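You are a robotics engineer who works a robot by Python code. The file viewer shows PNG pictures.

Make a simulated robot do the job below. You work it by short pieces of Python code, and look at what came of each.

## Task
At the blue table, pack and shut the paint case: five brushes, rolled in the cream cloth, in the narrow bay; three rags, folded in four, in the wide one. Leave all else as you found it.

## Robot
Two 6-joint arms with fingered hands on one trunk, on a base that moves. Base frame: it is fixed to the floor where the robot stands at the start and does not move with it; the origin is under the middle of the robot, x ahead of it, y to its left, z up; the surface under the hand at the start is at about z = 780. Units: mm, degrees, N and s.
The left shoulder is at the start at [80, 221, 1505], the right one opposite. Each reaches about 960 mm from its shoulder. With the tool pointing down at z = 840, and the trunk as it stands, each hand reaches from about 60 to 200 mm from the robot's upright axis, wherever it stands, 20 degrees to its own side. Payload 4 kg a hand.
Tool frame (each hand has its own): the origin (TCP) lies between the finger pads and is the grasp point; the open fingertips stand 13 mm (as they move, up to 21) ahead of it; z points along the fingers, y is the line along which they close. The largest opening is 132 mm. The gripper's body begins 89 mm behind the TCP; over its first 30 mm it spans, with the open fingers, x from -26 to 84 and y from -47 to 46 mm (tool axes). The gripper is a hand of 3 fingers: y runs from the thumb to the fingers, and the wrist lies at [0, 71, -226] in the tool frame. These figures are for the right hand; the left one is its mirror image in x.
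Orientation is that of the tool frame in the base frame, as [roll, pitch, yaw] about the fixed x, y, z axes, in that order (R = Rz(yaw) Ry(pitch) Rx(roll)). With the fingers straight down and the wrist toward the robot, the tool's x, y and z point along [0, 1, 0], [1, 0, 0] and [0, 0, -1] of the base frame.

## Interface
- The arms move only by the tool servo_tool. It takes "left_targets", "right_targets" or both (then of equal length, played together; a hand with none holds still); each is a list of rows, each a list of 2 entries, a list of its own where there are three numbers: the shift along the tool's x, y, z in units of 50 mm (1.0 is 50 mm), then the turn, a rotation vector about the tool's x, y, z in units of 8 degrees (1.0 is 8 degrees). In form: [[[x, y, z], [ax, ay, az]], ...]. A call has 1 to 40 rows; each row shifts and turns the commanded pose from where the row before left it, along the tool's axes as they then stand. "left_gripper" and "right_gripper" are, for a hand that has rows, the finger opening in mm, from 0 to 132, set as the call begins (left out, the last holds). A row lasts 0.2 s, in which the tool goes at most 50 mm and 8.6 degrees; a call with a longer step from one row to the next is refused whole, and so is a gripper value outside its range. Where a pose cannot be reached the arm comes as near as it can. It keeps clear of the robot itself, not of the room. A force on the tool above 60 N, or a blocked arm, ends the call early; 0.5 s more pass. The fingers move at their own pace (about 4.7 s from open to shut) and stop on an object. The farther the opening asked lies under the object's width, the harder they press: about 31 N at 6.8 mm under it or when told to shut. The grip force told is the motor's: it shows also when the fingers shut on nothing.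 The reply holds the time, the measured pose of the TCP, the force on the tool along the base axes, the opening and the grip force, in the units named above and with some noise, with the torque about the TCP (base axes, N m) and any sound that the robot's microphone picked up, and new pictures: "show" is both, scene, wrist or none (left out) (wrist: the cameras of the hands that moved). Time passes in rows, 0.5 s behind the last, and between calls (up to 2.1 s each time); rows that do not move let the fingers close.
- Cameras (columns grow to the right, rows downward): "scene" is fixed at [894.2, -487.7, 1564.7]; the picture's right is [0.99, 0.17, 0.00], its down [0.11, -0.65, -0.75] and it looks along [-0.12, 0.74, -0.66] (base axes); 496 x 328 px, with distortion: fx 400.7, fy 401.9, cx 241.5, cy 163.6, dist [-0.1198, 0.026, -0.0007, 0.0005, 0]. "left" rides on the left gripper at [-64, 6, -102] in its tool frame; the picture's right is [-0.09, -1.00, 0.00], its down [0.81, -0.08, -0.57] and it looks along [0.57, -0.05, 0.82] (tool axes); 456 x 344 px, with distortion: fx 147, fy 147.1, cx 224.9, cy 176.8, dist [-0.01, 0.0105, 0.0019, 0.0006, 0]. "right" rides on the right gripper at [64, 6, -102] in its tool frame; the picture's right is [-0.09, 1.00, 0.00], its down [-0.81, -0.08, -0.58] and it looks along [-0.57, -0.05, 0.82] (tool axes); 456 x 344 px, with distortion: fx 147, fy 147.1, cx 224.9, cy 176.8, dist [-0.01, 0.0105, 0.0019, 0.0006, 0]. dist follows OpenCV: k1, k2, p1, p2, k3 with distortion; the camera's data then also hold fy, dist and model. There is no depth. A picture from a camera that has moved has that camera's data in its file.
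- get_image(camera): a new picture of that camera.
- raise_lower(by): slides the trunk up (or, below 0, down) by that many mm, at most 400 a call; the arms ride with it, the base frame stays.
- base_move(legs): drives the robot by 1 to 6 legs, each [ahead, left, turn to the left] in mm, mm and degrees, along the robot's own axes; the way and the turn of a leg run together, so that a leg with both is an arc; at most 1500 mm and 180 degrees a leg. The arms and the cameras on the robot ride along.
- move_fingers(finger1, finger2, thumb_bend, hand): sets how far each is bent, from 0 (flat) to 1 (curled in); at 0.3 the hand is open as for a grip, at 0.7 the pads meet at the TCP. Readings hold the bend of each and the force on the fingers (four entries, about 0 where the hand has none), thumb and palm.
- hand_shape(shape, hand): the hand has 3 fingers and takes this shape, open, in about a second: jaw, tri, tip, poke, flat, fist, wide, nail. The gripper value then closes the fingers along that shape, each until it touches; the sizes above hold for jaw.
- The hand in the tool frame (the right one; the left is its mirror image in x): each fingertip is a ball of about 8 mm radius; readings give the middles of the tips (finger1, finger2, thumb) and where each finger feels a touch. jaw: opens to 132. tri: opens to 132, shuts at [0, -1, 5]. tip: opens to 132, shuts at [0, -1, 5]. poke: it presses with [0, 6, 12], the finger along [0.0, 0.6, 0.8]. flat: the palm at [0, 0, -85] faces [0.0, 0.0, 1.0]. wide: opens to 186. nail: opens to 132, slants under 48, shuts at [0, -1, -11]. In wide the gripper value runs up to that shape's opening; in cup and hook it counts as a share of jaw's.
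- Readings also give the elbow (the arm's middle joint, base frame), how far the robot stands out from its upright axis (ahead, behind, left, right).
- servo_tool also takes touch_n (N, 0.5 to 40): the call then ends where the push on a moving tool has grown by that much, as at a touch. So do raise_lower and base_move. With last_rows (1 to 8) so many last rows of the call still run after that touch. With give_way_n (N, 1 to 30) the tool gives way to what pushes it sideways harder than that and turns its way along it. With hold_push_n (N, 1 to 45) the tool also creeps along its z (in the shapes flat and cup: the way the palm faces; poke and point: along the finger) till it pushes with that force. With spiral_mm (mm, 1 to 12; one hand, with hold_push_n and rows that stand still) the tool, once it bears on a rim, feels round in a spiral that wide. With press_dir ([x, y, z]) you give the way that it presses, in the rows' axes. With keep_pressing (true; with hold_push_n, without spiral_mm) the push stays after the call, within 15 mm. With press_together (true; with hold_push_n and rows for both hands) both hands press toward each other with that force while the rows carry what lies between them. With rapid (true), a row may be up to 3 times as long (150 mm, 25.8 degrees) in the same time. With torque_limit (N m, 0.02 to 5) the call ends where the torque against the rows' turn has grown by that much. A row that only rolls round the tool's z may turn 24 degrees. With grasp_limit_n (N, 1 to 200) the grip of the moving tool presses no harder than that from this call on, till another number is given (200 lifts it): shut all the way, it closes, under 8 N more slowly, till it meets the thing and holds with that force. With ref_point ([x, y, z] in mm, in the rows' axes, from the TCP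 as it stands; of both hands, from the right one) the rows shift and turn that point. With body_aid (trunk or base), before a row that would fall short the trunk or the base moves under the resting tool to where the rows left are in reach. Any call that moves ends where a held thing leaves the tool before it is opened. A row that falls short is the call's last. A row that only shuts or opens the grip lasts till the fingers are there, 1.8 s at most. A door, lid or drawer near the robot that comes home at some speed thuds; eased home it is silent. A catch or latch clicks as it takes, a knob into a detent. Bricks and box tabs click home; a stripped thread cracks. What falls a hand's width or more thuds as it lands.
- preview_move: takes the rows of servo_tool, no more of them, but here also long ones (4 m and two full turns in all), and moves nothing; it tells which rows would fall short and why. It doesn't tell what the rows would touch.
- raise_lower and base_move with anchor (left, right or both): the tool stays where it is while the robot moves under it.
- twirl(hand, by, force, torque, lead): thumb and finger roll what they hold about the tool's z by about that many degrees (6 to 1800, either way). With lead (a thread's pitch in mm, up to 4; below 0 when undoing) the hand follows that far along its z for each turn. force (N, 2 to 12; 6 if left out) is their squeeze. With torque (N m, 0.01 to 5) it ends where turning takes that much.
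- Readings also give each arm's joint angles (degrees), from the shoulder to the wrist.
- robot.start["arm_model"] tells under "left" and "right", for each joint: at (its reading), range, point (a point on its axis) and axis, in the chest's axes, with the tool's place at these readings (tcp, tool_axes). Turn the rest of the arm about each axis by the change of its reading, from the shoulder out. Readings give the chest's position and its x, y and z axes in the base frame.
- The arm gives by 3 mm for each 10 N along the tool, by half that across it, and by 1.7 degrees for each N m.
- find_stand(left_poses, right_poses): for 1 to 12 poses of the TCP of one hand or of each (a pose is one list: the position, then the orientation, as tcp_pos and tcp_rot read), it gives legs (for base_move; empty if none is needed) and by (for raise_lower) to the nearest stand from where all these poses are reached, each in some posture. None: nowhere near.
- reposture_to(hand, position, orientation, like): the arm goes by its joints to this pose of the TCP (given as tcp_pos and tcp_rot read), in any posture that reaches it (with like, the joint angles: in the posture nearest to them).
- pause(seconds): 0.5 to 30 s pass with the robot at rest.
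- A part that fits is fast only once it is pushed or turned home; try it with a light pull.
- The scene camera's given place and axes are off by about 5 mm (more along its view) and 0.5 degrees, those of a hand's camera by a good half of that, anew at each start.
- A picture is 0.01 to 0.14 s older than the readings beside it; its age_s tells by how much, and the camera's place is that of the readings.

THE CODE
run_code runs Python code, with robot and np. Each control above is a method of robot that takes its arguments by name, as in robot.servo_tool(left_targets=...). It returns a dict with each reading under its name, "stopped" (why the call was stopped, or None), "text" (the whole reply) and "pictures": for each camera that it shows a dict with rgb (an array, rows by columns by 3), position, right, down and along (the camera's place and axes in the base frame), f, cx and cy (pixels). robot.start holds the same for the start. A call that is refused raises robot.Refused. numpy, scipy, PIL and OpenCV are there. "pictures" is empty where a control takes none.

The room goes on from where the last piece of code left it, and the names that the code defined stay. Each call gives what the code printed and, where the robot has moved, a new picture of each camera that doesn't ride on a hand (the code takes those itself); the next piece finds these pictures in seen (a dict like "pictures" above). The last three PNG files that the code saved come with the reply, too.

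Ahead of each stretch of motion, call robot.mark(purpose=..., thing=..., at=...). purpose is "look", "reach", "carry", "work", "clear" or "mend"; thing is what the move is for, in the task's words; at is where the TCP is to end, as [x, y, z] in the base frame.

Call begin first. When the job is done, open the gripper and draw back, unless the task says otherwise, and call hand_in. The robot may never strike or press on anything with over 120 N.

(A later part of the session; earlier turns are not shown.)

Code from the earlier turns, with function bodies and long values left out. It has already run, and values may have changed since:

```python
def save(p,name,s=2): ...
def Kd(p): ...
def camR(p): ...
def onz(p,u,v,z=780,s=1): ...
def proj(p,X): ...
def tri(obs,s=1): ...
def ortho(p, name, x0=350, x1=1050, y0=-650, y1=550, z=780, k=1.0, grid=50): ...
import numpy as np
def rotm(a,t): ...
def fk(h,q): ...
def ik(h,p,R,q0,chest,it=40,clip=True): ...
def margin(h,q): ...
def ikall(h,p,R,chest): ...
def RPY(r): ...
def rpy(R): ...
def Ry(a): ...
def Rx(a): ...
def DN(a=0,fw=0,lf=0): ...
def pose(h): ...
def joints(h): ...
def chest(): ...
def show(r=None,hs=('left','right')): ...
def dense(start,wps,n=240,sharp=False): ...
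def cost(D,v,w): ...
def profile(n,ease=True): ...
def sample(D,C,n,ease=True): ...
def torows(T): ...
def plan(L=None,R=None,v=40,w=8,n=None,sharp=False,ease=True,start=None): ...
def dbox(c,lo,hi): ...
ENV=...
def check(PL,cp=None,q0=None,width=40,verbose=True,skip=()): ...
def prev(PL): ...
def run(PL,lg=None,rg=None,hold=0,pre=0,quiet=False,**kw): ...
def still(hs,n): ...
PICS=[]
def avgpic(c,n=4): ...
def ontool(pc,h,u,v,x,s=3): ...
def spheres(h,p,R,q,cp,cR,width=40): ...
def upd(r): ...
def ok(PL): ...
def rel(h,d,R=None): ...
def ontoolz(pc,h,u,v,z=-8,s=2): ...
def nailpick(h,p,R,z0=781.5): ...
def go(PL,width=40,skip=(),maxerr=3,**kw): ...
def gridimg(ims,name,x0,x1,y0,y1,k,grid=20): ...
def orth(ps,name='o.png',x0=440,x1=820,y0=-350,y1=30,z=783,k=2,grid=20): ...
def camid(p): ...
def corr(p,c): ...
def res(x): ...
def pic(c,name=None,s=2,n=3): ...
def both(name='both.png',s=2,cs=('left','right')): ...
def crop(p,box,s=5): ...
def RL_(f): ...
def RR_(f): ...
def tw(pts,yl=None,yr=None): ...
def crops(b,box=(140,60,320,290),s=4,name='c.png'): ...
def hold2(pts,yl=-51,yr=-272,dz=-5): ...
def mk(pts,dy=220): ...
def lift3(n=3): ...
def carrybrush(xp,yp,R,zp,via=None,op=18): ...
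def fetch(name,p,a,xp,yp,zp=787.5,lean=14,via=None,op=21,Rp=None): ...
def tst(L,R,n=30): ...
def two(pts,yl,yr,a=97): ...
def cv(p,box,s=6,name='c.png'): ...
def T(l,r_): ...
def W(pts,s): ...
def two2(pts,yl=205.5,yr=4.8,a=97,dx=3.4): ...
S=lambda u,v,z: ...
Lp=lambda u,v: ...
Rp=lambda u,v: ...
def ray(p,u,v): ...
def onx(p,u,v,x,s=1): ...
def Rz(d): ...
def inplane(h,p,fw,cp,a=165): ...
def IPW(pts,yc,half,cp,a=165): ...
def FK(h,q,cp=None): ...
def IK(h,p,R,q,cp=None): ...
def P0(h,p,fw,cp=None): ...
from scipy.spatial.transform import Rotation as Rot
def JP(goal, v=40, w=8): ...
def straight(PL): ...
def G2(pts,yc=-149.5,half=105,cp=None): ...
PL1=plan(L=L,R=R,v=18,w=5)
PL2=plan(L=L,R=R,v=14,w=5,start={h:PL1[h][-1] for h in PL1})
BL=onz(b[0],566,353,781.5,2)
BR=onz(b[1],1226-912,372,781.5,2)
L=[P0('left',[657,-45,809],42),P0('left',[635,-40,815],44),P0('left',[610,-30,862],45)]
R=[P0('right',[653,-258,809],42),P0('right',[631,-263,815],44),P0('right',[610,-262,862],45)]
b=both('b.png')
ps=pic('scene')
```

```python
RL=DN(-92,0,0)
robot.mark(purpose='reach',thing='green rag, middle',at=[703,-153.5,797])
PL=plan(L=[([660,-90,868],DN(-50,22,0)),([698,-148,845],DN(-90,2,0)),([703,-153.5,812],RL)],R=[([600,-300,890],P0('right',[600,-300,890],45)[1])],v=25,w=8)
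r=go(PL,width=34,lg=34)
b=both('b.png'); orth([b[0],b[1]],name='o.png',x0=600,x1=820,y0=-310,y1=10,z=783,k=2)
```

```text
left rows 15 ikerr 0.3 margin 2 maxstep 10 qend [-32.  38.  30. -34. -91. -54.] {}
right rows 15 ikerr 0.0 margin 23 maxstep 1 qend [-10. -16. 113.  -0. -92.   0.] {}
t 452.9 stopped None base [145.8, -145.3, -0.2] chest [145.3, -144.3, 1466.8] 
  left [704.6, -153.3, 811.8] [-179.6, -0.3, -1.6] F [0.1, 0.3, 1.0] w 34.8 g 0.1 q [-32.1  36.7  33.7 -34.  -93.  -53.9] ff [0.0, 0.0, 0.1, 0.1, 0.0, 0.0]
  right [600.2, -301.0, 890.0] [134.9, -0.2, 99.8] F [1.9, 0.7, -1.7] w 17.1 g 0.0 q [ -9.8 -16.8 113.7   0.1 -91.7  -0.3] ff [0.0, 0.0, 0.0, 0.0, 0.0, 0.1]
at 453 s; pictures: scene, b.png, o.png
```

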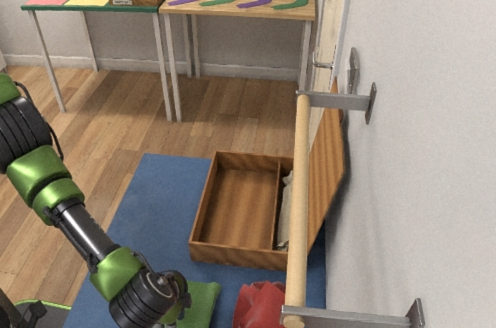

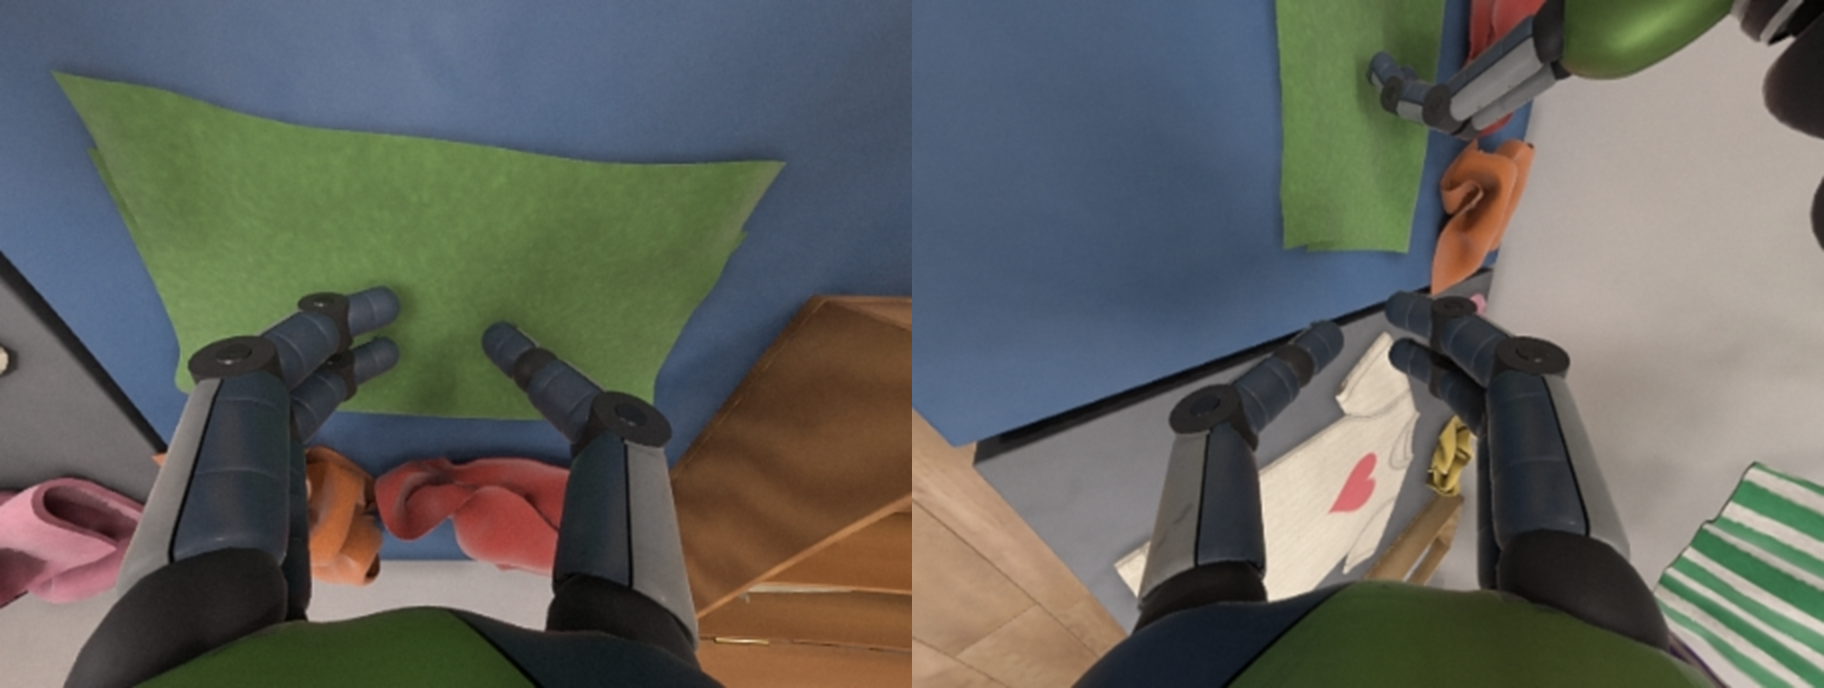

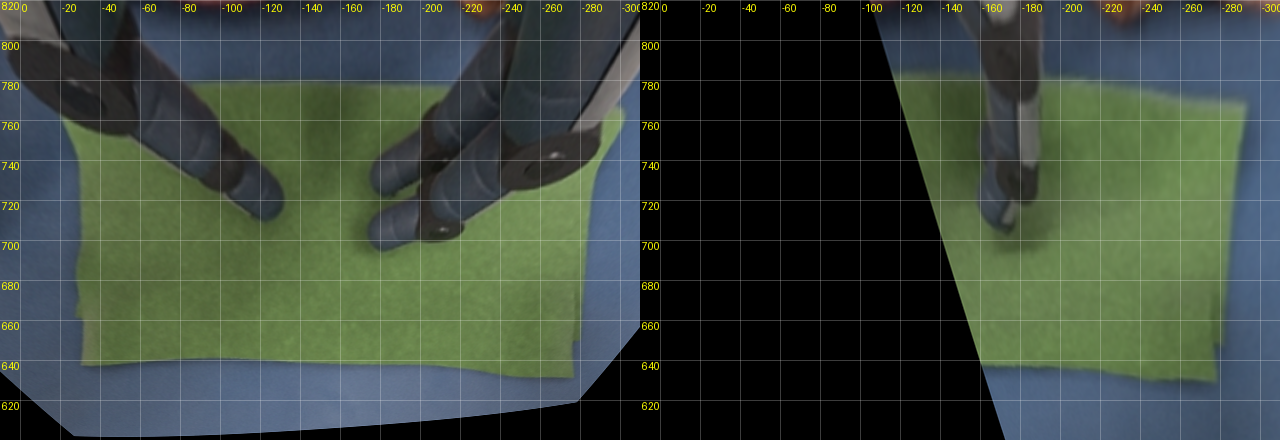

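```python
r=go(plan(L=[([704,-154.5,804],RL),([704,-154.5,790],RL)],v=3.5,ease=False,sharp=True),width=34,touch_n=3)
robot.mark(purpose='work',thing='green rag, second fold',at=[704,-140,900])
r=run(still(['left'],3),hold_push_n=7.5,quiet=True)
r=run(still(['left'],7),lg=0,hold_push_n=7.5,grasp_limit_n=25)
r=go(plan(L=[([704,-154.5,830],RL),([706,-150,880],DN(-92,0,-4))],v=12),width=0)
b=both('b.png'); ps=pic('scene','s.png',3)
```

```text
left rows 7 ikerr 4.3 margin 0 maxstep 7 qend [-32.  51.   2. -34. -77. -44.] {}
Traceback (most recent call last):
  File "code156", line 1, in <module>
    r=go(plan(L=[([704,-154.5,804],RL),([704,-154.5,790],RL)],v=3.5,ease=False,sharp=True),width=34,touch_n=3)
  File "code28", line 10, in go
    if bad or not ok(PL): raise SystemExit('not run')
                          ^^^^^^^^^^^^^^^^^^^^^^^^^^^
SystemExit: not run
at 453 s; pictures: none, as the robot has not moved
```

```python
r=robot.raise_lower(by=-50,anchor='both'); upd(r); print(r['stopped'],pose('left')[0],joints('left'))
r=go(plan(L=[([704,-154.5,804],RL),([704,-154.5,790],RL)],v=3.5,ease=False,sharp=True),width=34,touch_n=3)
robot.mark(purpose='work',thing='green rag, second fold',at=[704,-140,900])
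r=run(still(['left'],3),hold_push_n=7.5,quiet=True)
r=run(still(['left'],7),lg=0,hold_push_n=7.5,grasp_limit_n=25)
r=go(plan(L=[([704,-154.5,830],RL),([706,-150,880],DN(-92,4,-8))],v=12),width=0)
b=both('b.png'); ps=pic('scene','s.png',3)
```

```text
None [ 704.3 -153.4  812.4] [ -32.2   31.5   51.7  -35.  -103.5  -61.1]
left rows 7 ikerr 0.1 margin 13 maxstep 1 qend [-32.  34.  43. -34. -98. -58.] {}
t 456.3 stopped stopped in row 7 (left hand): the force on the tool changed by as much as was asked; the commanded pose now lies on the row's line, as far along as the tool got base [145.8, -145.3, -0.2] chest [145.6, -144.2, 1417.0] 
  left [704.1, -155.1, 796.1] [180.0, 0.3, -1.9] F [-0.5, 0.1, 3.0] w 33.6 g 0.1 q [ -32.1   32.9   46.6  -34.2 -100.5  -59.6] ff [0.0, 0.0, 0.1, 0.0, 0.1, 0.1]
t 460.7 stopped None base [145.7, -145.3, -0.2] chest [144.4, -144.1, 1417.1] 
  left [703.9, -154.6, 794.0] [-179.9, 0.2, -1.9] F [0.1, 0.9, 6.5] w 1.7 g 25.4 q [-32.1  33.2  45.6 -34.3 -99.9 -59.2] ff [0.0, 0.0, 0.0, 0.0, 0.0, 0.1]
left rows 9 ikerr 0.3 margin 6 maxstep 6 qend [ -29.   25.   74.  -32. -109.  -69.] {}
t 463.5 stopped None base [145.8, -145.3, -0.2] chest [145.0, -143.9, 1417.1] 
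  left [705.6, -149.3, 878.2] [172.1, -4.6, -1.6] F [0.2, 0.4, 1.0] w 1.4 g 25.0 q [ -29.6   24.1   75.8  -32.1 -109.5  -68.8] ff [0.0, 0.0, 0.0, 0.0, 0.0, 0.1]
at 464 s; pictures: scene, b.png, s.png
```

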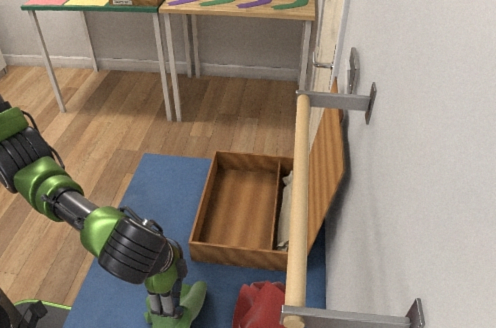

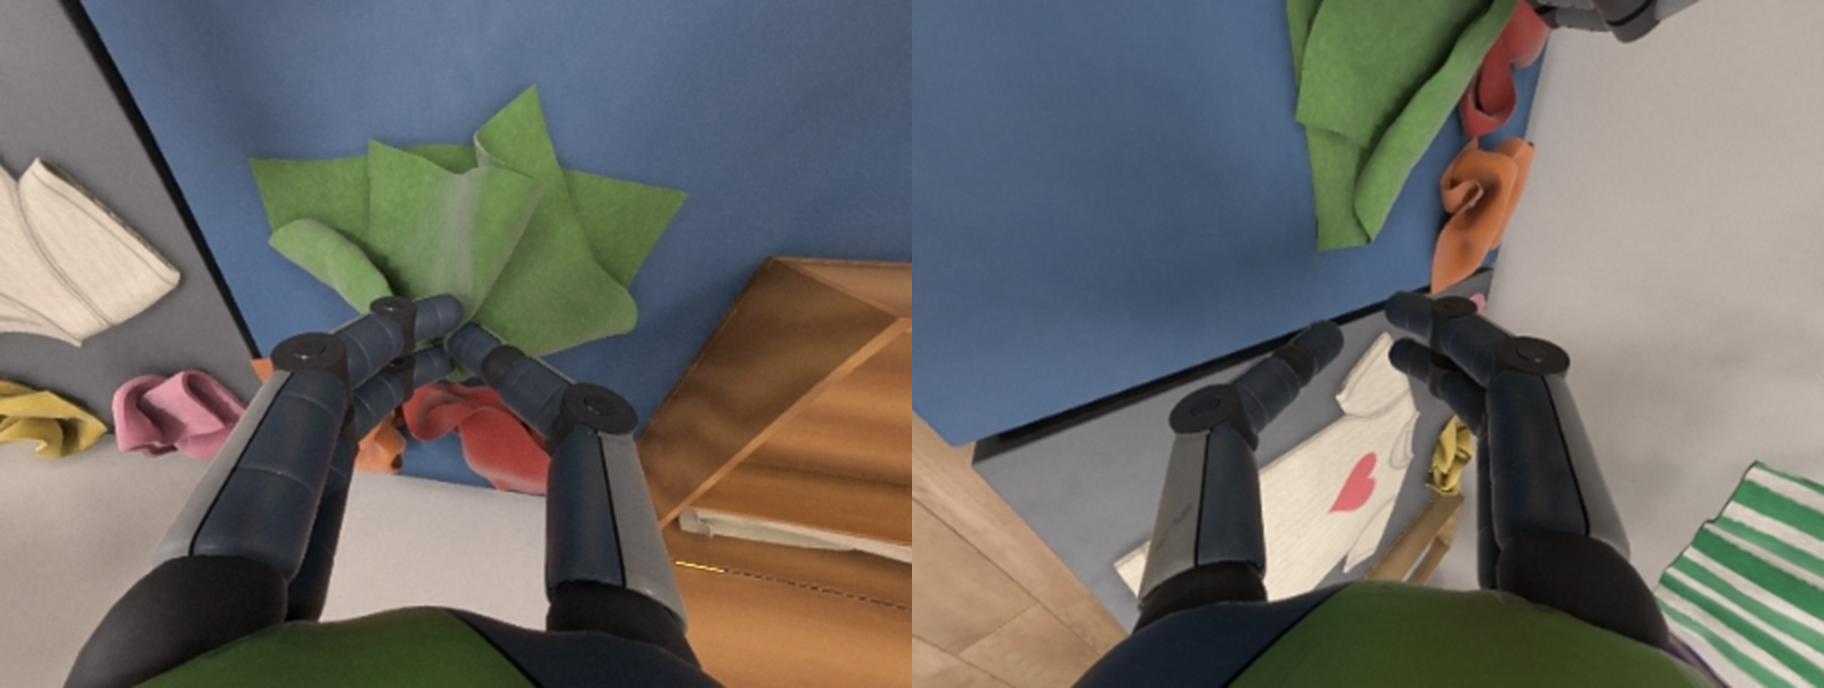

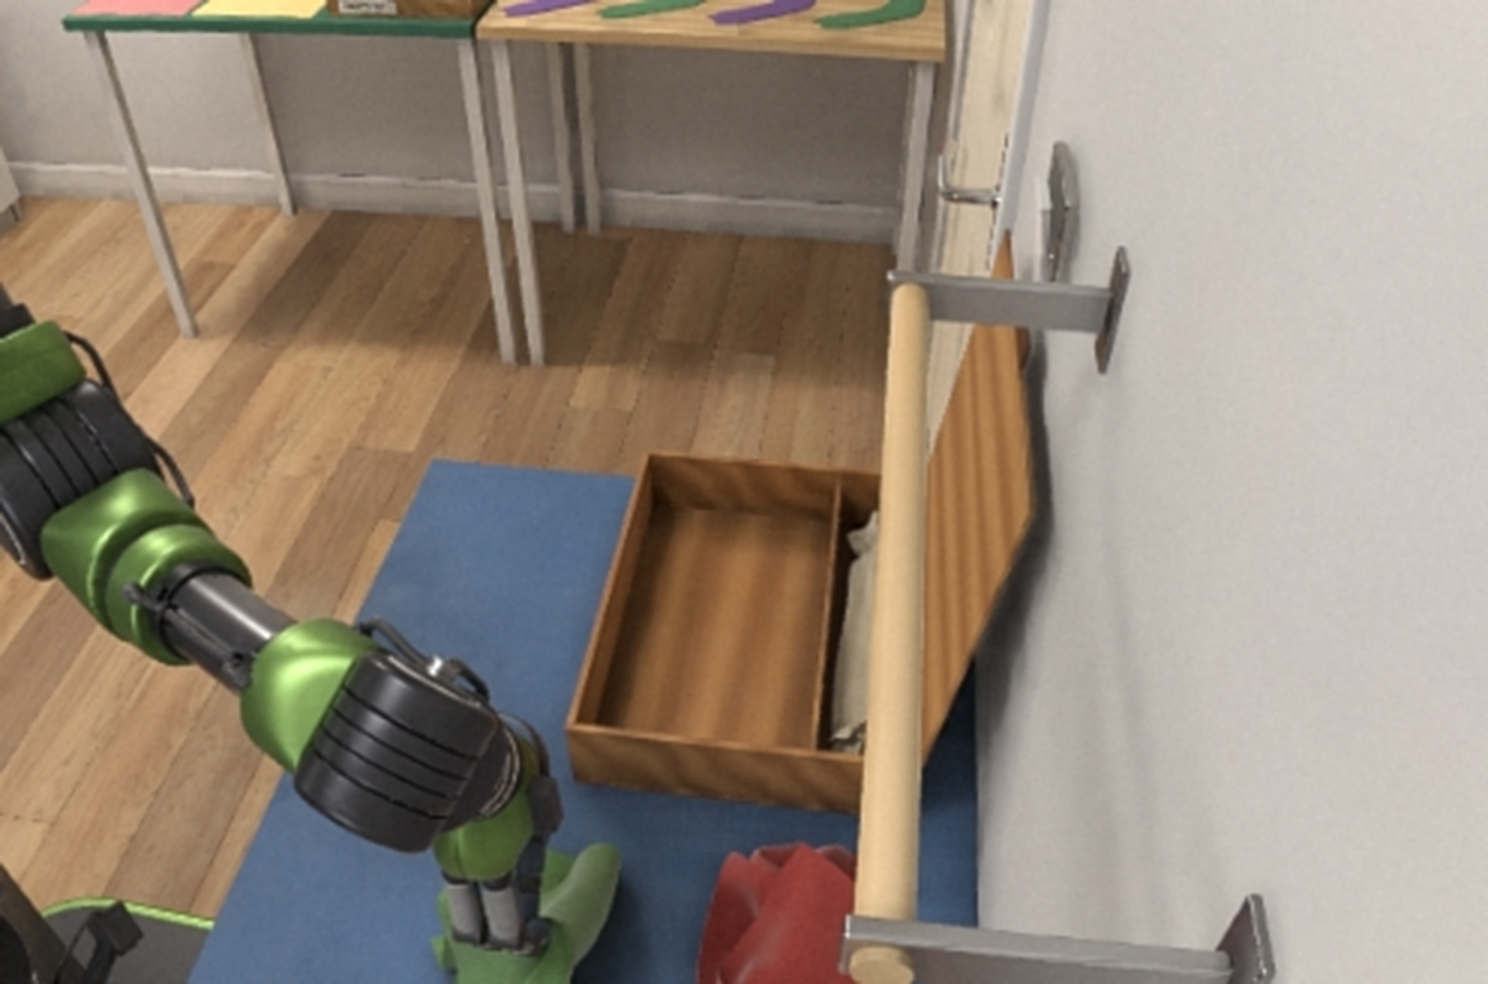

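```python
print('lower corners',np.round(onz(b[0],686,193,781.5,2),1),np.round(onz(b[0],250,158,781.5,2),1))
def pair(c,z,th,half,RL,RR):
    t=np.radians(th); d=np.array([-np.sin(t),np.cos(t),0]); c=np.array([c[0],c[1],z])
    return (c+d*half,RL),(c-d*half,RR)
def drape_rows(th,C,RLf,RRf,sgn=-1,half=112):
    t=np.radians(th); u=np.array([np.cos(t),np.sin(t)])*sgn   # laying direction
    C=np.array(C,float); E=C-u*62
    seq=[(-5,1065),(0,1030),(30,990),(75,950),(120,912),(140,895),(115,890),(70,865),(35,835),(12,808)]
    W_=[pair(E+u*s,z,th,half,RLf,RRf) for s,z in seq]
    return [w[0] for w in W_],[w[1] for w in W_]
c0,cR=chest()
for th in (70,80,90):
  for dz in (0,60):
    RLf,RRf=DN(-180+th*0.6,8,-22),DN(180,8,0)
    L,R=drape_rows(th,(640,-160),RLf,RRf)
    cp=c0+np.array([0,0,dz])
    q0={'left':IK('left',*L[0],[-30,0,110,-20,-70,-110],cp)[0],'right':IK('right',*R[0],[-20,10,100,-20,-70,-150],cp)[0]}
    PL=plan(L=L[1:],R=R[1:],v=25,start={'left':L[0],'right':R[0]})
    print(th,dz,np.round(q0['left']),np.round(q0['right'])); check(PL,cp=cp,q0=q0,width=0)
```

```text
lower corners [659.9 -34.9 781.5] [ 660.7 -281.7  781.5]
70 0 [ -21.   -2.  143.  -21. -108. -120.] [ -27.   28.   99.  -20.  -83. -158.]
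left rows 18 ikerr 0.2 margin 5 maxstep 4 qend [-25. -17. 109. -24. -65. -99.] {}
right rows 18 ikerr 0.2 margin 7 maxstep 6 qend [ -26.   18.   70.  -27.  -46. -143.] {}
70 60 [ -21.   -9.  137.  -20.  -96. -116.] [ -27.   24.   95.  -21.  -75. -155.]
left rows 18 ikerr 0.2 margin 11 maxstep 4 qend [-25. -15.  98. -26. -56. -94.] {}
right rows 18 ikerr 0.2 margin 10 maxstep 7 qend [ -26.   21.   55.  -33.  -36. -134.] {}
  arms gap (39, 10, 'wrist', 'forearm')
80 0 [ -26.   -2.  143.  -26. -114. -113.] [ -30.   28.   98.  -22.  -83. -156.]
left rows 18 ikerr 0.3 margin 3 maxstep 4 qend [-29. -16. 110. -26. -71. -90.] {}
right rows 18 ikerr 0.2 margin 9 maxstep 5 qend [ -28.   19.   68.  -29.  -47. -140.] {}
  arms gap (5, 10, 'wrist', 'forearm')
80 60 [ -26.   -9.  138.  -24. -102. -108.] [ -30.   24.   94.  -22.  -75. -153.]
left rows 18 ikerr 0.2 margin 10 maxstep 4 qend [-29. -15.  98. -28. -62. -85.] {}
right rows 18 ikerr 0.2 margin 12 maxstep 7 qend [ -28.   22.   53.  -36.  -37. -130.] {}
  arms gap (3, 10, 'wrist', 'forearm')
90 0 [ -31.   -1.  143.  -30. -115. -107.] [ -32.   29.   98.  -23.  -84. -154.]
left rows 18 ikerr 21.2 margin 0 maxstep 4 qend [-34. -15. 109. -27. -77. -82.] {}
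right rows 18 ikerr 0.2 margin 11 maxstep 5 qend [ -31.   20.   67.  -31.  -48. -137.] {}
  arms gap (-29, 11, 'wrist', 'forearm')
90 60 [ -31.   -8.  137.  -27. -108. -100.] [ -32.   25.   93.  -24.  -76. -151.]
left rows 18 ikerr 0.2 margin 9 maxstep 5 qend [-34. -14.  98. -29. -69. -77.] {}
right rows 18 ikerr 0.3 margin 15 maxstep 6 qend [ -31.   23.   52.  -38.  -38. -127.] {}
  arms gap (-33, 10, 'wrist', 'forearm')
at 464 s; pictures: none, as the robot has not moved
```

```python
import inspect
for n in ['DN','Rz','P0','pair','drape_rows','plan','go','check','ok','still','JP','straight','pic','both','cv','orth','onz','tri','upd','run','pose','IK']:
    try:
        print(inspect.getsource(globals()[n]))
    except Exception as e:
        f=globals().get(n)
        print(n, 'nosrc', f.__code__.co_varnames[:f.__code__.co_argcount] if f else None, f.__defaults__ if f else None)
print(ENV)
s=pic('scene','s.png',2)
both('b.png')
```

```text
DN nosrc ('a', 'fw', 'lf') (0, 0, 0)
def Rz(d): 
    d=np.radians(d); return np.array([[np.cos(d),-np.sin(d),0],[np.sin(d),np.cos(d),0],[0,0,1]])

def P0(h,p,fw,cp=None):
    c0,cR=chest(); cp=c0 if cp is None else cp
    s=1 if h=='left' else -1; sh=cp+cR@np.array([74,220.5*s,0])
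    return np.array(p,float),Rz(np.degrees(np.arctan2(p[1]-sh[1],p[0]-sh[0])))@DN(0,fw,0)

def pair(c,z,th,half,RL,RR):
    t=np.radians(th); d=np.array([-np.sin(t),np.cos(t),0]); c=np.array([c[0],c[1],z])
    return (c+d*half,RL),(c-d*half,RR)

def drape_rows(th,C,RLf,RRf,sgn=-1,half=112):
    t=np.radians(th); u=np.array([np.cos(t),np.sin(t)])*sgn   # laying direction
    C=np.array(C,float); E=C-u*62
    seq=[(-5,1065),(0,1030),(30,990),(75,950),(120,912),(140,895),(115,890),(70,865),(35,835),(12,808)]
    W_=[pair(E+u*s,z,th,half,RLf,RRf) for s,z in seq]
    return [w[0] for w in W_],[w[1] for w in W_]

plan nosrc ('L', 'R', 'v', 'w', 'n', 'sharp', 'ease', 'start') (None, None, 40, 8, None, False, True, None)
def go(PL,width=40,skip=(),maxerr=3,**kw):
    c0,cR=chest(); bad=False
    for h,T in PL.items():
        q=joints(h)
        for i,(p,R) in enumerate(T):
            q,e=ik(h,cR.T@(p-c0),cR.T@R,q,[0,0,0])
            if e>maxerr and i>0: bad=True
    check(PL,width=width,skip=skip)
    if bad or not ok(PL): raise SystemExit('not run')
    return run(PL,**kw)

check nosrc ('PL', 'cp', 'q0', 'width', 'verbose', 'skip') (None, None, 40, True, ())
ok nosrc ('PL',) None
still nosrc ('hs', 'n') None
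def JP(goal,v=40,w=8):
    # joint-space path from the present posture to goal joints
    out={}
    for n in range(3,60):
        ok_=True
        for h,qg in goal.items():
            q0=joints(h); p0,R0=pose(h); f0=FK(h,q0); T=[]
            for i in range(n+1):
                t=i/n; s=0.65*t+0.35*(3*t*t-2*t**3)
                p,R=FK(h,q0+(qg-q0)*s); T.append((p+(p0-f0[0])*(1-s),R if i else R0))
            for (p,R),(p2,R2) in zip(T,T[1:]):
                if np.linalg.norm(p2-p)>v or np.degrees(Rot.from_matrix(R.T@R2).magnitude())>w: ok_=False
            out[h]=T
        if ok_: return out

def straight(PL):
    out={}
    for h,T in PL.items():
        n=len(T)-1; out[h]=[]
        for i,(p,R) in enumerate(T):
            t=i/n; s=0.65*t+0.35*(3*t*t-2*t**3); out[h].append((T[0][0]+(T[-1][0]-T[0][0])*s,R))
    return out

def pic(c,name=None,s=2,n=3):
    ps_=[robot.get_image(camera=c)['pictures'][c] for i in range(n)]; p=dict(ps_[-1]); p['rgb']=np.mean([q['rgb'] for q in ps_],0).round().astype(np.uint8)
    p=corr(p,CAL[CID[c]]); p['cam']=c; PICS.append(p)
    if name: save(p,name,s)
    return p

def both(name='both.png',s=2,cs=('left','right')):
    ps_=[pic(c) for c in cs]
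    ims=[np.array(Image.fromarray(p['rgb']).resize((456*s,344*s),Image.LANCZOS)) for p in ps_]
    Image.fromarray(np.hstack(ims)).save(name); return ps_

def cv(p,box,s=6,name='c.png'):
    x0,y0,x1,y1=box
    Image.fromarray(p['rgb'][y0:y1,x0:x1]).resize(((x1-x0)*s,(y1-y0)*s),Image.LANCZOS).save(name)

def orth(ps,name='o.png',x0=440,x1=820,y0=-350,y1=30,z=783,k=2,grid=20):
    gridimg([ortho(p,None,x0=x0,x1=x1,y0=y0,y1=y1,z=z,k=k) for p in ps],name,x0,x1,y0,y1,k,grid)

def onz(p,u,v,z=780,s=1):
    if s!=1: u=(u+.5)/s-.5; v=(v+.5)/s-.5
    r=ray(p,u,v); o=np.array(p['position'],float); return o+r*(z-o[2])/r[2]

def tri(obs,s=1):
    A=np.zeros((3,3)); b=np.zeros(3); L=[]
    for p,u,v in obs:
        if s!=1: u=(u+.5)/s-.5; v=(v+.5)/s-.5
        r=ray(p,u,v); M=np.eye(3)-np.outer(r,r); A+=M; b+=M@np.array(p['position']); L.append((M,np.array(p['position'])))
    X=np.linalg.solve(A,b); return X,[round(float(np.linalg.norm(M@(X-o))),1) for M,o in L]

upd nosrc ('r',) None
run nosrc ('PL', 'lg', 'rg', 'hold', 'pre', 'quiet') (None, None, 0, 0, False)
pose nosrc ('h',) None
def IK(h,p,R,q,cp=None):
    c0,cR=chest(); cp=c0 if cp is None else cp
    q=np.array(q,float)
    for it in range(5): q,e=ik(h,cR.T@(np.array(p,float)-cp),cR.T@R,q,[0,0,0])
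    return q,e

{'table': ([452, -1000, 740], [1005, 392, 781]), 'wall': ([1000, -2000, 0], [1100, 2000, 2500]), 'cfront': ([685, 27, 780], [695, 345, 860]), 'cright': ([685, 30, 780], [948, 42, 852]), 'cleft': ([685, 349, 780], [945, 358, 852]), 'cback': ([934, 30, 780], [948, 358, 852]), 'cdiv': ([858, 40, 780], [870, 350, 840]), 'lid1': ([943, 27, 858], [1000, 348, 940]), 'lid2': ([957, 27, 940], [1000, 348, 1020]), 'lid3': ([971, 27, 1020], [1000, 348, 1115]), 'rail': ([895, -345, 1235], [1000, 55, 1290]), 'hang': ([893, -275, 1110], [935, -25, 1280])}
at 464 s; pictures: s.png, b.png
```

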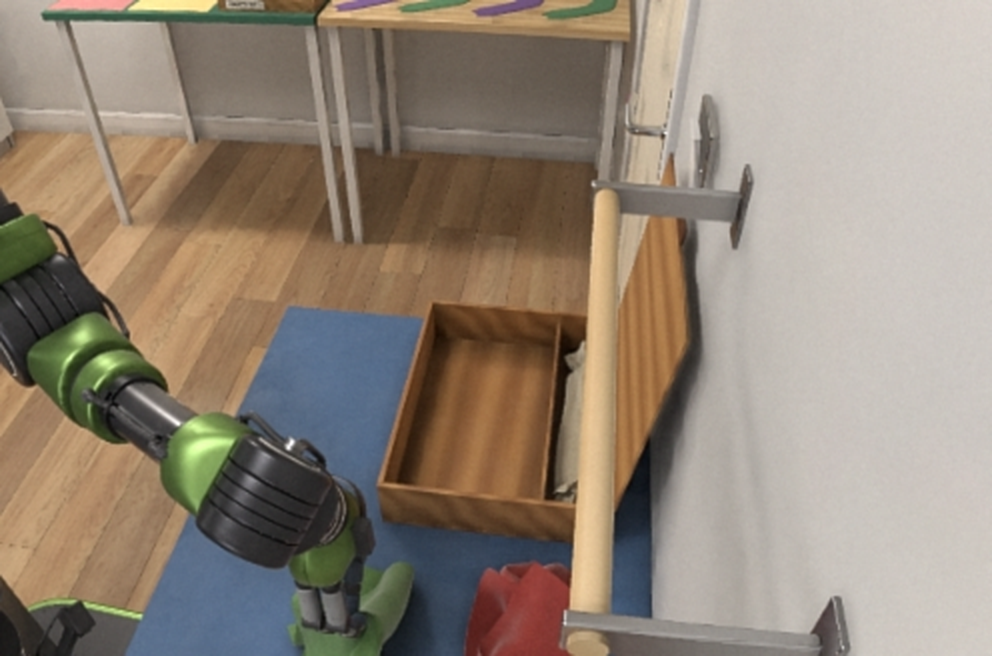

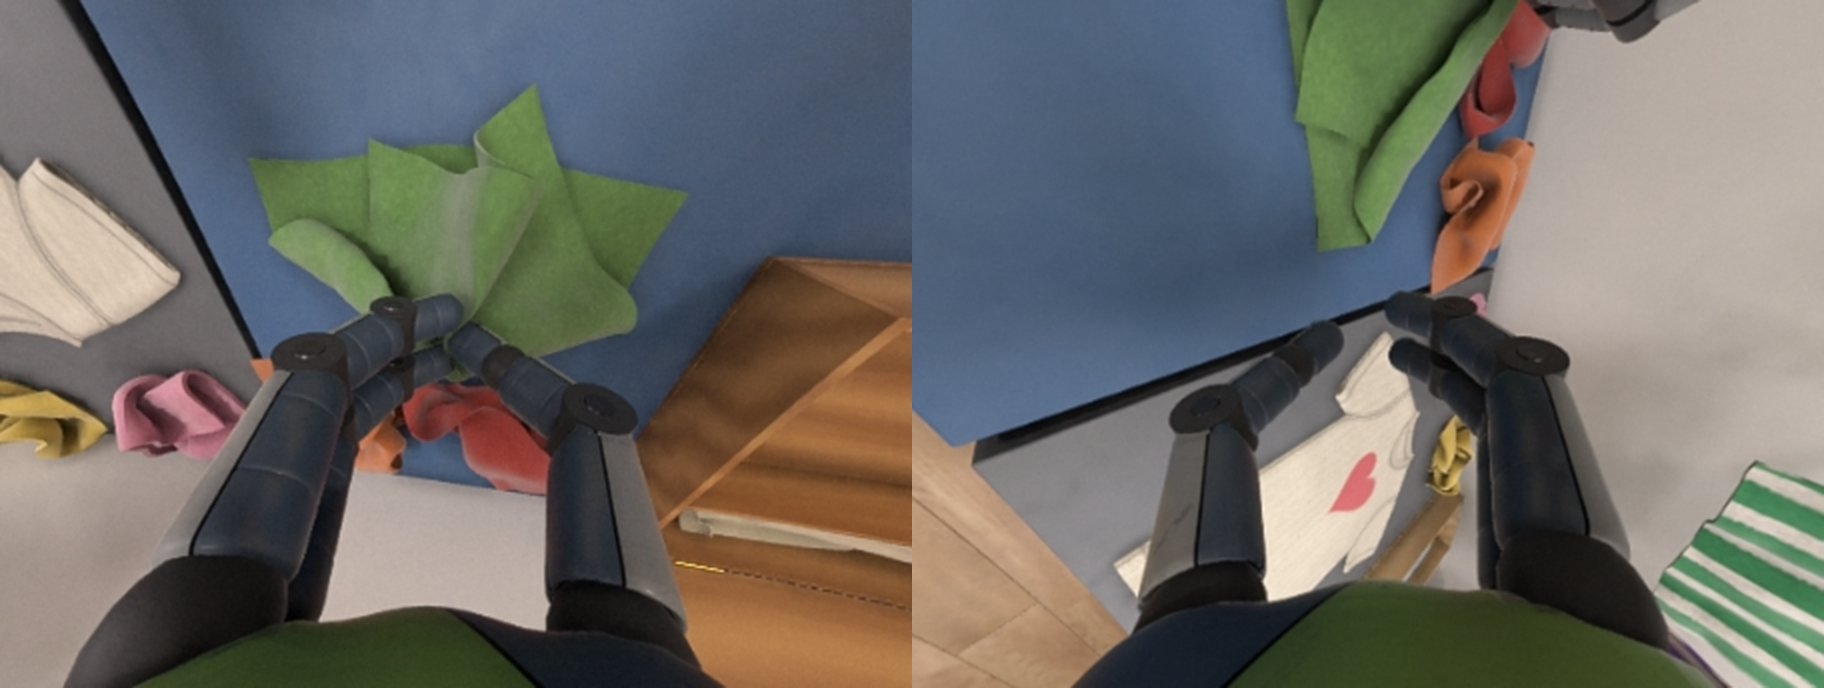

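```python
ENV.pop('hang',None)
c0,cR=chest(); print(c0, joints('left').round(), joints('right').round())
pl,pr=PICS[-2],PICS[-1]
print(onz(pl,249,158,782,2),onz(pl,688,193,782,2),onz(pr,1319-912,251,782,2))
def scan(h,poses,q,cp):
    out=[]
    for p,R in poses:
        q,e=IK(h,p,R,q,cp); out.append((q.copy(),e))
    return out
qL0=joints('left'); qR0=joints('right')
def walk(h,p0,R0,p1,R1,q,cp,n=12):
    from scipy.spatial.transform import Slerp
    sl=Slerp([0,1],Rot.from_matrix([R0,R1]))
    for t in np.linspace(0,1,n)[1:]:
        q,e=IK(h,np.array(p0)*(1-t)+np.array(p1)*t,sl(t).as_matrix(),q,cp)
    return q,e
pL,RL=pose('left'); pR,RR=pose('right')
for dz in (0,60):
    cp=c0+[0,0,dz]
    for a in (-180,-170,-160):
        q,e=walk('left',pL,RL,(672,-53,796),DN(a),qL0,cp); print(dz,'L',a,q.round(),round(e,1))
    for a in (80,90,100,110):
        q,e=walk('right',pR,RR,(678,-266,796),DN(a),qR0,cp); print(dz,'R',a,q.round(),round(e,1))
```

```text
[ 145.  -143.9 1417.1] [ -30.   24.   76.  -32. -110.  -69.] [ -10.  -16.  121.    0. -100.   -0.]
[ 660.7 -282.   782. ] [659.8 -34.2 782. ] [ 660.5 -283.   782. ]
0 L -180 [ -19.    3.   89.  -15.  -55. -157.] 0.0
0 L -170 [ -20.    4.   88.  -22.  -58. -144.] 0.0
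0 L -160 [ -22.    5.   87.  -29.  -63. -132.] 0.0
0 R 80 [ -20.   20.   67.  -36. -106.  -65.] 0.0
0 R 90 [ -21.   18.   70.  -38. -101.  -73.] 0.0
0 R 100 [-21.  15.  73. -39. -96. -81.] 0.0
0 R 110 [-21.  13.  76. -40. -90. -89.] 0.0
60 L -180 [ -19.    5.   77.  -17.  -45. -153.] 0.0
60 L -170 [ -20.    6.   76.  -26.  -49. -138.] 0.0
60 L -160 [ -22.    7.   75.  -32.  -54. -125.] 0.0
60 R 80 [-20.  23.  52. -34. -96. -58.] 0.0
60 R 90 [-21.  20.  56. -37. -92. -66.] 0.0
60 R 100 [-21.  18.  59. -39. -87. -74.] 0.0
60 R 110 [-21.  16.  63. -41. -82. -82.] 0.0
at 464 s; pictures: none, as the robot has not moved
```

```python
def tryd(th,C,RLf,RRf,sgn,dz,dy=0,dx=0,aR0=95):
    cp=c0+[dx,dy,dz]
    qL,e=walk('left',pL,RL,(672,-53,796),DN(-180),qL0,cp)
    qR,e=walk('right',pR,RR,(678,-266,796),DN(aR0),qR0,cp)
    WL,WR=drape_rows(th,C,RLf,RRf,sgn)
    st={'left':(np.array([672,-53,796.]),DN(-180)),'right':(np.array([678,-266,796.]),DN(aR0))}
    PL=plan(L=[((672,-53,900),DN(-175))]+WL,R=[((678,-266,900),DN(aR0+5))]+WR,start=st)
    print('---',th,C,sgn,dz,dy,dx,len(PL['left']))
    check(PL,cp=cp,q0={'left':qL,'right':qR},width=0)
for th in (60,70):
  for dy in (0,-50):
    tryd(th,(640,-160),DN(-180+th-5,8,-15),DN(95+th,5,0),1,60,dy)
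```

```text
--- 60 (640, -160) 1 60 0 0 23
left rows 22 ikerr 9.9 margin 0 maxstep 9 qend [-44.  -9.  94. -35. -80. -69.] {}
right rows 22 ikerr 0.2 margin 14 maxstep 10 qend [ -19.    9.   72.  -36.  -51. -121.] {}
  arms gap (-2, 5, 'wrist', 'wrist')
--- 60 (640, -160) 1 60 -50 0 23
left rows 22 ikerr 0.3 margin 1 maxstep 9 qend [-37. -14.  98. -34. -75. -75.] {}
right rows 22 ikerr 0.2 margin 11 maxstep 12 qend [ -25.   13.   68.  -39.  -54. -114.] {}
  arms gap (-5, 5, 'wrist', 'wrist')
--- 70 (640, -160) 1 60 0 0 24
left rows 23 ikerr 51.0 margin 0 maxstep 8 qend [-46.  -5.  90. -32. -87. -60.] {}
right rows 23 ikerr 0.3 margin 14 maxstep 10 qend [ -18.   11.   69.  -31.  -45. -131.] {}
  arms gap (-8, 6, 'wrist', 'wrist')
--- 70 (640, -160) 1 60 -50 0 24
left rows 23 ikerr 38.2 margin 0 maxstep 9 qend [-40. -10.  95. -32. -84. -66.] {}
right rows 23 ikerr 0.3 margin 11 maxstep 12 qend [ -24.   15.   65.  -36.  -48. -124.] {}
  arms gap (-11, 6, 'wrist', 'wrist')
at 464 s; pictures: none, as the robot has not moved
```

```python
def drape2(th,C,aL,aR,half=110,ztop=1060,flat=False):
    t=np.radians(th); u=np.array([np.cos(t),np.sin(t)]); C=np.array(C,float); E=C-u*62
    seq=[(-5,ztop,1),(0,1028,.9),(30,990,.75),(75,950,.55),(120,912,.4),(140,895,.3),(115,890,.3),(70,865,.2),(35,835,.1),(14,810,0)]
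    W_=[pair(E+u*s,z,th,half,DN(aL,8+22*k,-12-16*k),DN(aR,4+10*k,0)) for s,z,k in seq]
    return [w[0] for w in W_],[w[1] for w in W_]
def tryd(th,C,aL,aR,dz,dy=0,dx=0,aR0=95,show=False):
    cp=c0+[dx,dy,dz]
    qL,e=walk('left',pL,RL,(672,-53,796),DN(-180),qL0,cp)
    qR,e=walk('right',pR,RR,(678,-266,796),DN(aR0),qR0,cp)
    WL,WR=drape2(th,C,aL,aR)
    st={'left':(np.array([672,-53,796.]),DN(-180)),'right':(np.array([678,-266,796.]),DN(aR0))}
    PL=plan(L=[((665,-53,900),DN(-175,8,-5))]+WL,R=[((672,-266,900),DN(aR0+5,5,0))]+WR,start=st)
    print('---',th,C,dz,dy,dx,len(PL['left']))
    check(PL,cp=cp,q0={'left':qL,'right':qR},width=0)
    if show:
        for (p,R),(p2,R2) in zip(PL['left'],PL['right']):
            qL,e=IK('left',p,R,qL,cp); qR,e2=IK('right',p2,R2,qR,cp); print(p.round(),qL.round(),round(e),p2.round(),qR.round(),round(e2))
tryd(70,(640,-160),-115,165,60,show=True)
tryd(70,(640,-160),-115,165,0)
tryd(80,(640,-160),-110,170,60)
tryd(70,(650,-160),-115,165,60,-40)
```

```text
--- 70 (640, -160) 60 0 0 25
left rows 24 ikerr 0.0 margin 9 maxstep 11 qend [-47.  -3.  89. -34. -90. -61.] {}
right rows 24 ikerr 0.2 margin 16 maxstep 9 qend [ -19.   12.   70.  -31.  -47. -132.] {}
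  arms gap (-4, 24, 'wrist', 'forearm')
[672. -53. 796.] [ -19.    5.   77.  -17.  -45. -153.] 0 [ 678. -266.  796.] [-21.  19.  58. -38. -90. -70.] 0
[672. -53. 809.] [ -18.    4.   81.  -17.  -46. -153.] 0 [ 677. -266.  809.] [-21.  18.  62. -39. -91. -72.] 0
[671. -53. 838.] [ -18.    1.   88.  -16.  -49. -152.] 0 [ 675. -266.  836.] [-21.  15.  70. -39. -95. -75.] 0
[668. -53. 877.] [ -18.   -1.   96.  -17.  -52. -151.] 0 [ 673. -266.  873.] [-22.  13.  80. -41. -98. -80.] 0
[663. -54. 910.] [ -19.   -3.  103.  -18.  -55. -146.] 0 [ 672. -266.  907.] [-22.  11.  88. -42. -99. -85.] 0
[652. -61. 935.] [ -20.   -5.  109.  -20.  -60. -138.] 0 [ 674. -266.  933.] [-23.  10.  93. -43. -97. -93.] 0
[636. -74. 959.] [ -22.   -7.  114.  -23.  -65. -128.] 0 [ 679. -266.  958.] [ -23.    9.   98.  -44.  -95. -101.] 0
[616. -91. 982.] [ -27.   -8.  119.  -27.  -71. -118.] 0 [ 685. -265.  982.] [ -23.    9.  102.  -43.  -93. -108.] 0
[ 593. -111. 1003.] [ -32.  -10.  124.  -31.  -78. -107.] 0 [ 692. -265. 1005.] [ -22.    9.  105.  -42.  -90. -116.] 0
[ 571. -132. 1021.] [-38. -10. 127. -35. -85. -97.] 0 [ 699. -264. 1024.] [ -22.    9.  108.  -40.  -87. -123.] 0
[ 550. -152. 1037.] [-44. -11. 130. -39. -92. -86.] 0 [ 707. -264. 1040.] [ -21.    9.  110.  -36.  -83. -131.] 0
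[ 532. -168. 1049.] [-49. -11. 131. -41. -98. -76.] 0 [ 713. -263. 1052.] [ -20.    9.  112.  -32.  -80. -138.] 0
[ 519. -180. 1057.] [ -54.  -10.  132.  -43. -103.  -67.] 0 [ 718. -261. 1059.] [ -19.    9.  113.  -28.  -77. -145.] 0
[ 514. -185. 1060.] [ -56.  -10.  132.  -44. -106.  -58.] 0 [ 721. -259. 1048.] [ -18.    8.  112.  -25.  -73. -149.] 0
[ 515. -181. 1028.] [ -55.  -12.  128.  -42. -104.  -56.] 0 [ 725. -248. 1013.] [ -19.    8.  107.  -26.  -69. -146.] 0
[ 523. -159.  997.] [-50. -14. 126. -39. -99. -59.] 0 [ 734. -225.  987.] [ -22.    9.  100.  -28.  -67. -142.] 0
[ 533. -133.  971.] [-44. -15. 123. -37. -95. -63.] 0 [ 743. -199.  962.] [ -24.   12.   93.  -30.  -65. -137.] 0
[ 543. -105.  946.] [-38. -15. 120. -35. -90. -69.] 0 [ 752. -173.  938.] [ -26.   15.   85.  -32.  -63. -133.] 0
[553. -78. 921.] [-32. -16. 117. -33. -86. -74.] 0 [ 762. -146.  915.] [ -28.   19.   76.  -34.  -60. -128.] 0
[563. -50. 896.] [-26. -15. 113. -32. -82. -79.] 0 [ 768. -129.  893.] [ -29.   22.   68.  -36.  -58. -124.] 0
[551. -82. 886.] [-33. -13. 110. -34. -86. -74.] 0 [ 756. -162.  884.] [ -27.   18.   72.  -34.  -57. -128.] 0
[ 540. -113.  866.] [-39. -11. 105. -34. -88. -69.] 0 [ 746. -191.  864.] [ -24.   15.   74.  -32.  -54. -130.] 0
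[ 530. -141.  842.] [-44.  -8.  98. -35. -89. -64.] 0 [ 736. -218.  840.] [ -21.   13.   73.  -31.  -51. -131.] 0
[ 523. -160.  821.] [-46.  -5.  92. -34. -90. -62.] 0 [ 730. -235.  820.] [ -19.   12.   71.  -31.  -48. -132.] 0
[ 520. -167.  810.] [-47.  -3.  89. -34. -90. -61.] 0 [ 727. -243.  810.] [ -19.   12.   70.  -31.  -47. -132.] 0
--- 70 (640, -160) 0 0 0 25
left rows 24 ikerr 0.3 margin 0 maxstep 10 qend [-47.  -4. 100. -34. -98. -66.] {}
right rows 24 ikerr 0.2 margin 9 maxstep 8 qend [ -19.   10.   82.  -26.  -56. -139.] {}
  arms gap (-18, 24, 'wrist', 'forearm')
--- 80 (640, -160) 60 0 0 25
left rows 24 ikerr 0.0 margin 6 maxstep 11 qend [-49.   0.  86. -32. -93. -56.] {}
right rows 24 ikerr 0.2 margin 16 maxstep 10 qend [ -19.   14.   66.  -28.  -44. -136.] {}
  arms gap (-31, 24, 'wrist', 'forearm')
--- 70 (650, -160) 60 -40 0 25
left rows 24 ikerr 0.0 margin 11 maxstep 11 qend [-41.  -7.  92. -34. -86. -66.] {}
right rows 24 ikerr 0.2 margin 13 maxstep 10 qend [ -23.   16.   64.  -34.  -48. -126.] {}
  arms gap (6, 0, 'wrist', 'wrist')
at 464 s; pictures: none, as the robot has not moved
```

```python
robot.mark(purpose='mend',thing='green rag',at=[740,-150,828])
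PL=plan(L=[((740,-150,828),DN(-100,4,-8))],v=30)
r=go(PL,width=0,quiet=True)
robot.mark(purpose='reach',thing='green rag corners',at=[676,-53,830])
PL=plan(L=[((728,-125,875),DN(-120,4,-8)),((690,-70,870),DN(-165,2,-2)),((676,-53,830),DN(-180))],
        R=[((620,-315,895),Rz(25)@DN(0,35,0)),((660,-300,880),DN(70,12,8)),((679,-267,830),DN(95))])
r=go(PL,width=40,lg=40,rg=40,pre=3)
ps=both('b.png')
```

```text
left rows 3 ikerr 0.1 margin 11 maxstep 6 qend [-28.  29.  58. -33. -94. -70.] {}
left rows 14 ikerr 0.2 margin 13 maxstep 8 qend [ -18.    4.   94.  -14.  -60. -159.] {}
right rows 14 ikerr 13.5 margin 0 maxstep 9 qend [ -21.   16.   78.  -40. -103.  -81.] {}
  arms gap (7, 14, 'wrist', 'wrist')
Traceback (most recent call last):
  File "code163", line 8, in <module>
    r=go(PL,width=40,lg=40,rg=40,pre=3)
  File "code28", line 10, in go
    if bad or not ok(PL): raise SystemExit('not run')
                          ^^^^^^^^^^^^^^^^^^^^^^^^^^^
SystemExit: not run
at 465 s; pictures: scene
```

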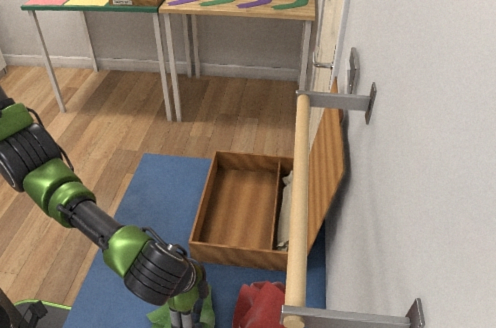

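```python
qg,e=IK('right',(679,-267,835),DN(95),[-21,16,78,-40,-103,-81])
PR=JP({'right':qg},v=30,w=7.5)
print(len(PR['right']),[p.round().tolist() for p,R in PR['right']])
n=len(PR['right'])-1
PL=plan(L=[((728,-125,875),DN(-120,4,-8)),((690,-70,870),DN(-165,2,-2)),((676,-53,835),DN(-180))],n=n)
PL['right']=PR['right']
check(PL,width=40); print(ok(PL))
```

```text
17 [[601.0, -301.0, 890.0], [607.0, -298.0, 885.0], [615.0, -295.0, 878.0], [622.0, -291.0, 872.0], [630.0, -287.0, 865.0], [637.0, -282.0, 857.0], [644.0, -278.0, 851.0], [651.0, -274.0, 844.0], [656.0, -271.0, 839.0], [661.0, -269.0, 834.0], [665.0, -267.0, 831.0], [669.0, -266.0, 829.0], [672.0, -265.0, 828.0], [674.0, -265.0, 828.0], [676.0, -266.0, 830.0], [678.0, -266.0, 832.0], [679.0, -267.0, 835.0]]
left rows 16 ikerr 0.3 margin 13 maxstep 7 qend [ -18.    4.   95.  -14.  -61. -159.] {}
right rows 16 ikerr 0.2 margin 11 maxstep 6 qend [ -21.   16.   79.  -40. -104.  -81.] {}
  arms gap (-9, 11, 'wrist', 'wrist')
True
at 465 s; pictures: scene
```

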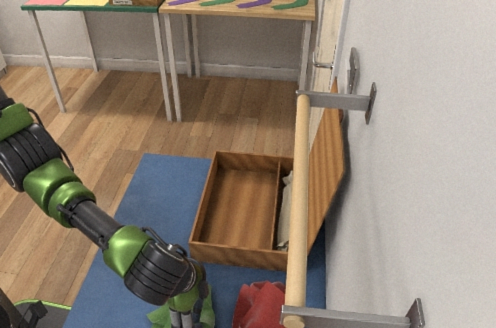

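```python
PL['right']=[(p+np.array([0,0,18*np.sin(np.pi*i/n)]),R) for i,(p,R) in enumerate(PR['right'])]
r=go(PL,width=40,lg=40,rg=40,pre=2)
ps=both('b.png')
```

```text
left rows 16 ikerr 0.3 margin 13 maxstep 7 qend [ -18.    4.   95.  -14.  -61. -159.] {}
right rows 16 ikerr 0.2 margin 10 maxstep 6 qend [ -21.   16.   79.  -40. -104.  -81.] {}
  arms gap (-13, 10, 'wrist', 'wrist')
t 469.7 stopped None base [145.8, -145.3, -0.2] chest [145.4, -143.1, 1417.1] 
  left [676.1, -52.6, 835.0] [-180.0, 0.0, -90.1] F [0.0, 0.4, 0.6] w 40.6 g 0.0 q [ -18.6    3.    96.2  -13.7  -61.2 -158.8] ff [0.0, 0.0, 0.0, 0.0, 0.0, 0.1]
  right [678.3, -266.4, 835.2] [179.9, 0.0, -174.8] F [-0.1, 0.2, -0.8] w 38.3 g 0.1 q [ -20.8   15.1   80.7  -39.7 -104.2  -81.8] ff [0.1, 0.1, 0.1, 0.0, 0.1, 0.1]
at 470 s; pictures: scene, b.png
```

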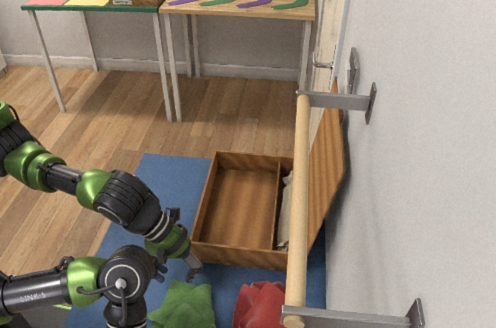

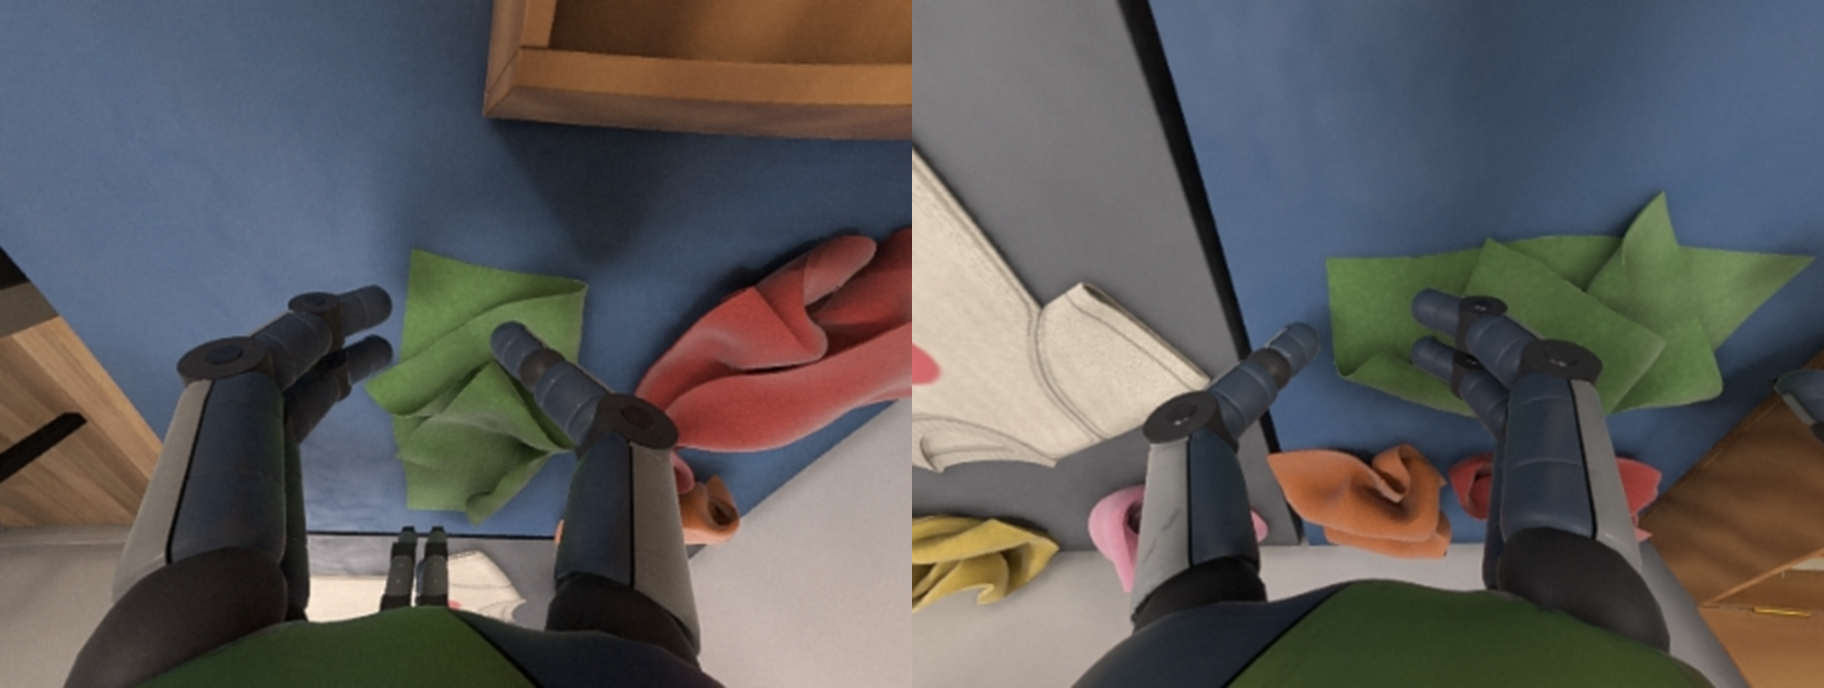

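```python
print(pose('left')[0].round(1),pose('right')[0].round(1))
ps=both('b.png')
pl,pr=ps
print('Lcorner',onz(pl,412,250,782,2),'top edge',[onz(pl,u,v,787,2).round() for u,v in [(405,358),(450,330),(500,303),(540,295),(587,283)]])
print('Rcorner',onz(pr,1327-912,259,782,2),[onz(pr,u-912,v,787,2).round() for u,v in [(1338,372),(1380,352),(1489,238)]])
orth(ps,'o.png',x0=600,x1=820,y0=-330,y1=10,k=3)
```

```text
[676.1 -52.6 835. ] [ 678.3 -266.4  835.2]
Lcorner [660.3 -31.  782. ] top edge [array([658., -96., 787.]), array([684., -73., 787.]), array([709., -54., 787.]), array([730., -47., 787.]), array([753., -38., 787.])]
Rcorner [ 659.5 -284.5  782. ] [array([ 732., -282.,  787.]), array([ 716., -254.,  787.]), array([ 647., -203.,  787.])]
at 470 s; pictures: b.png
```

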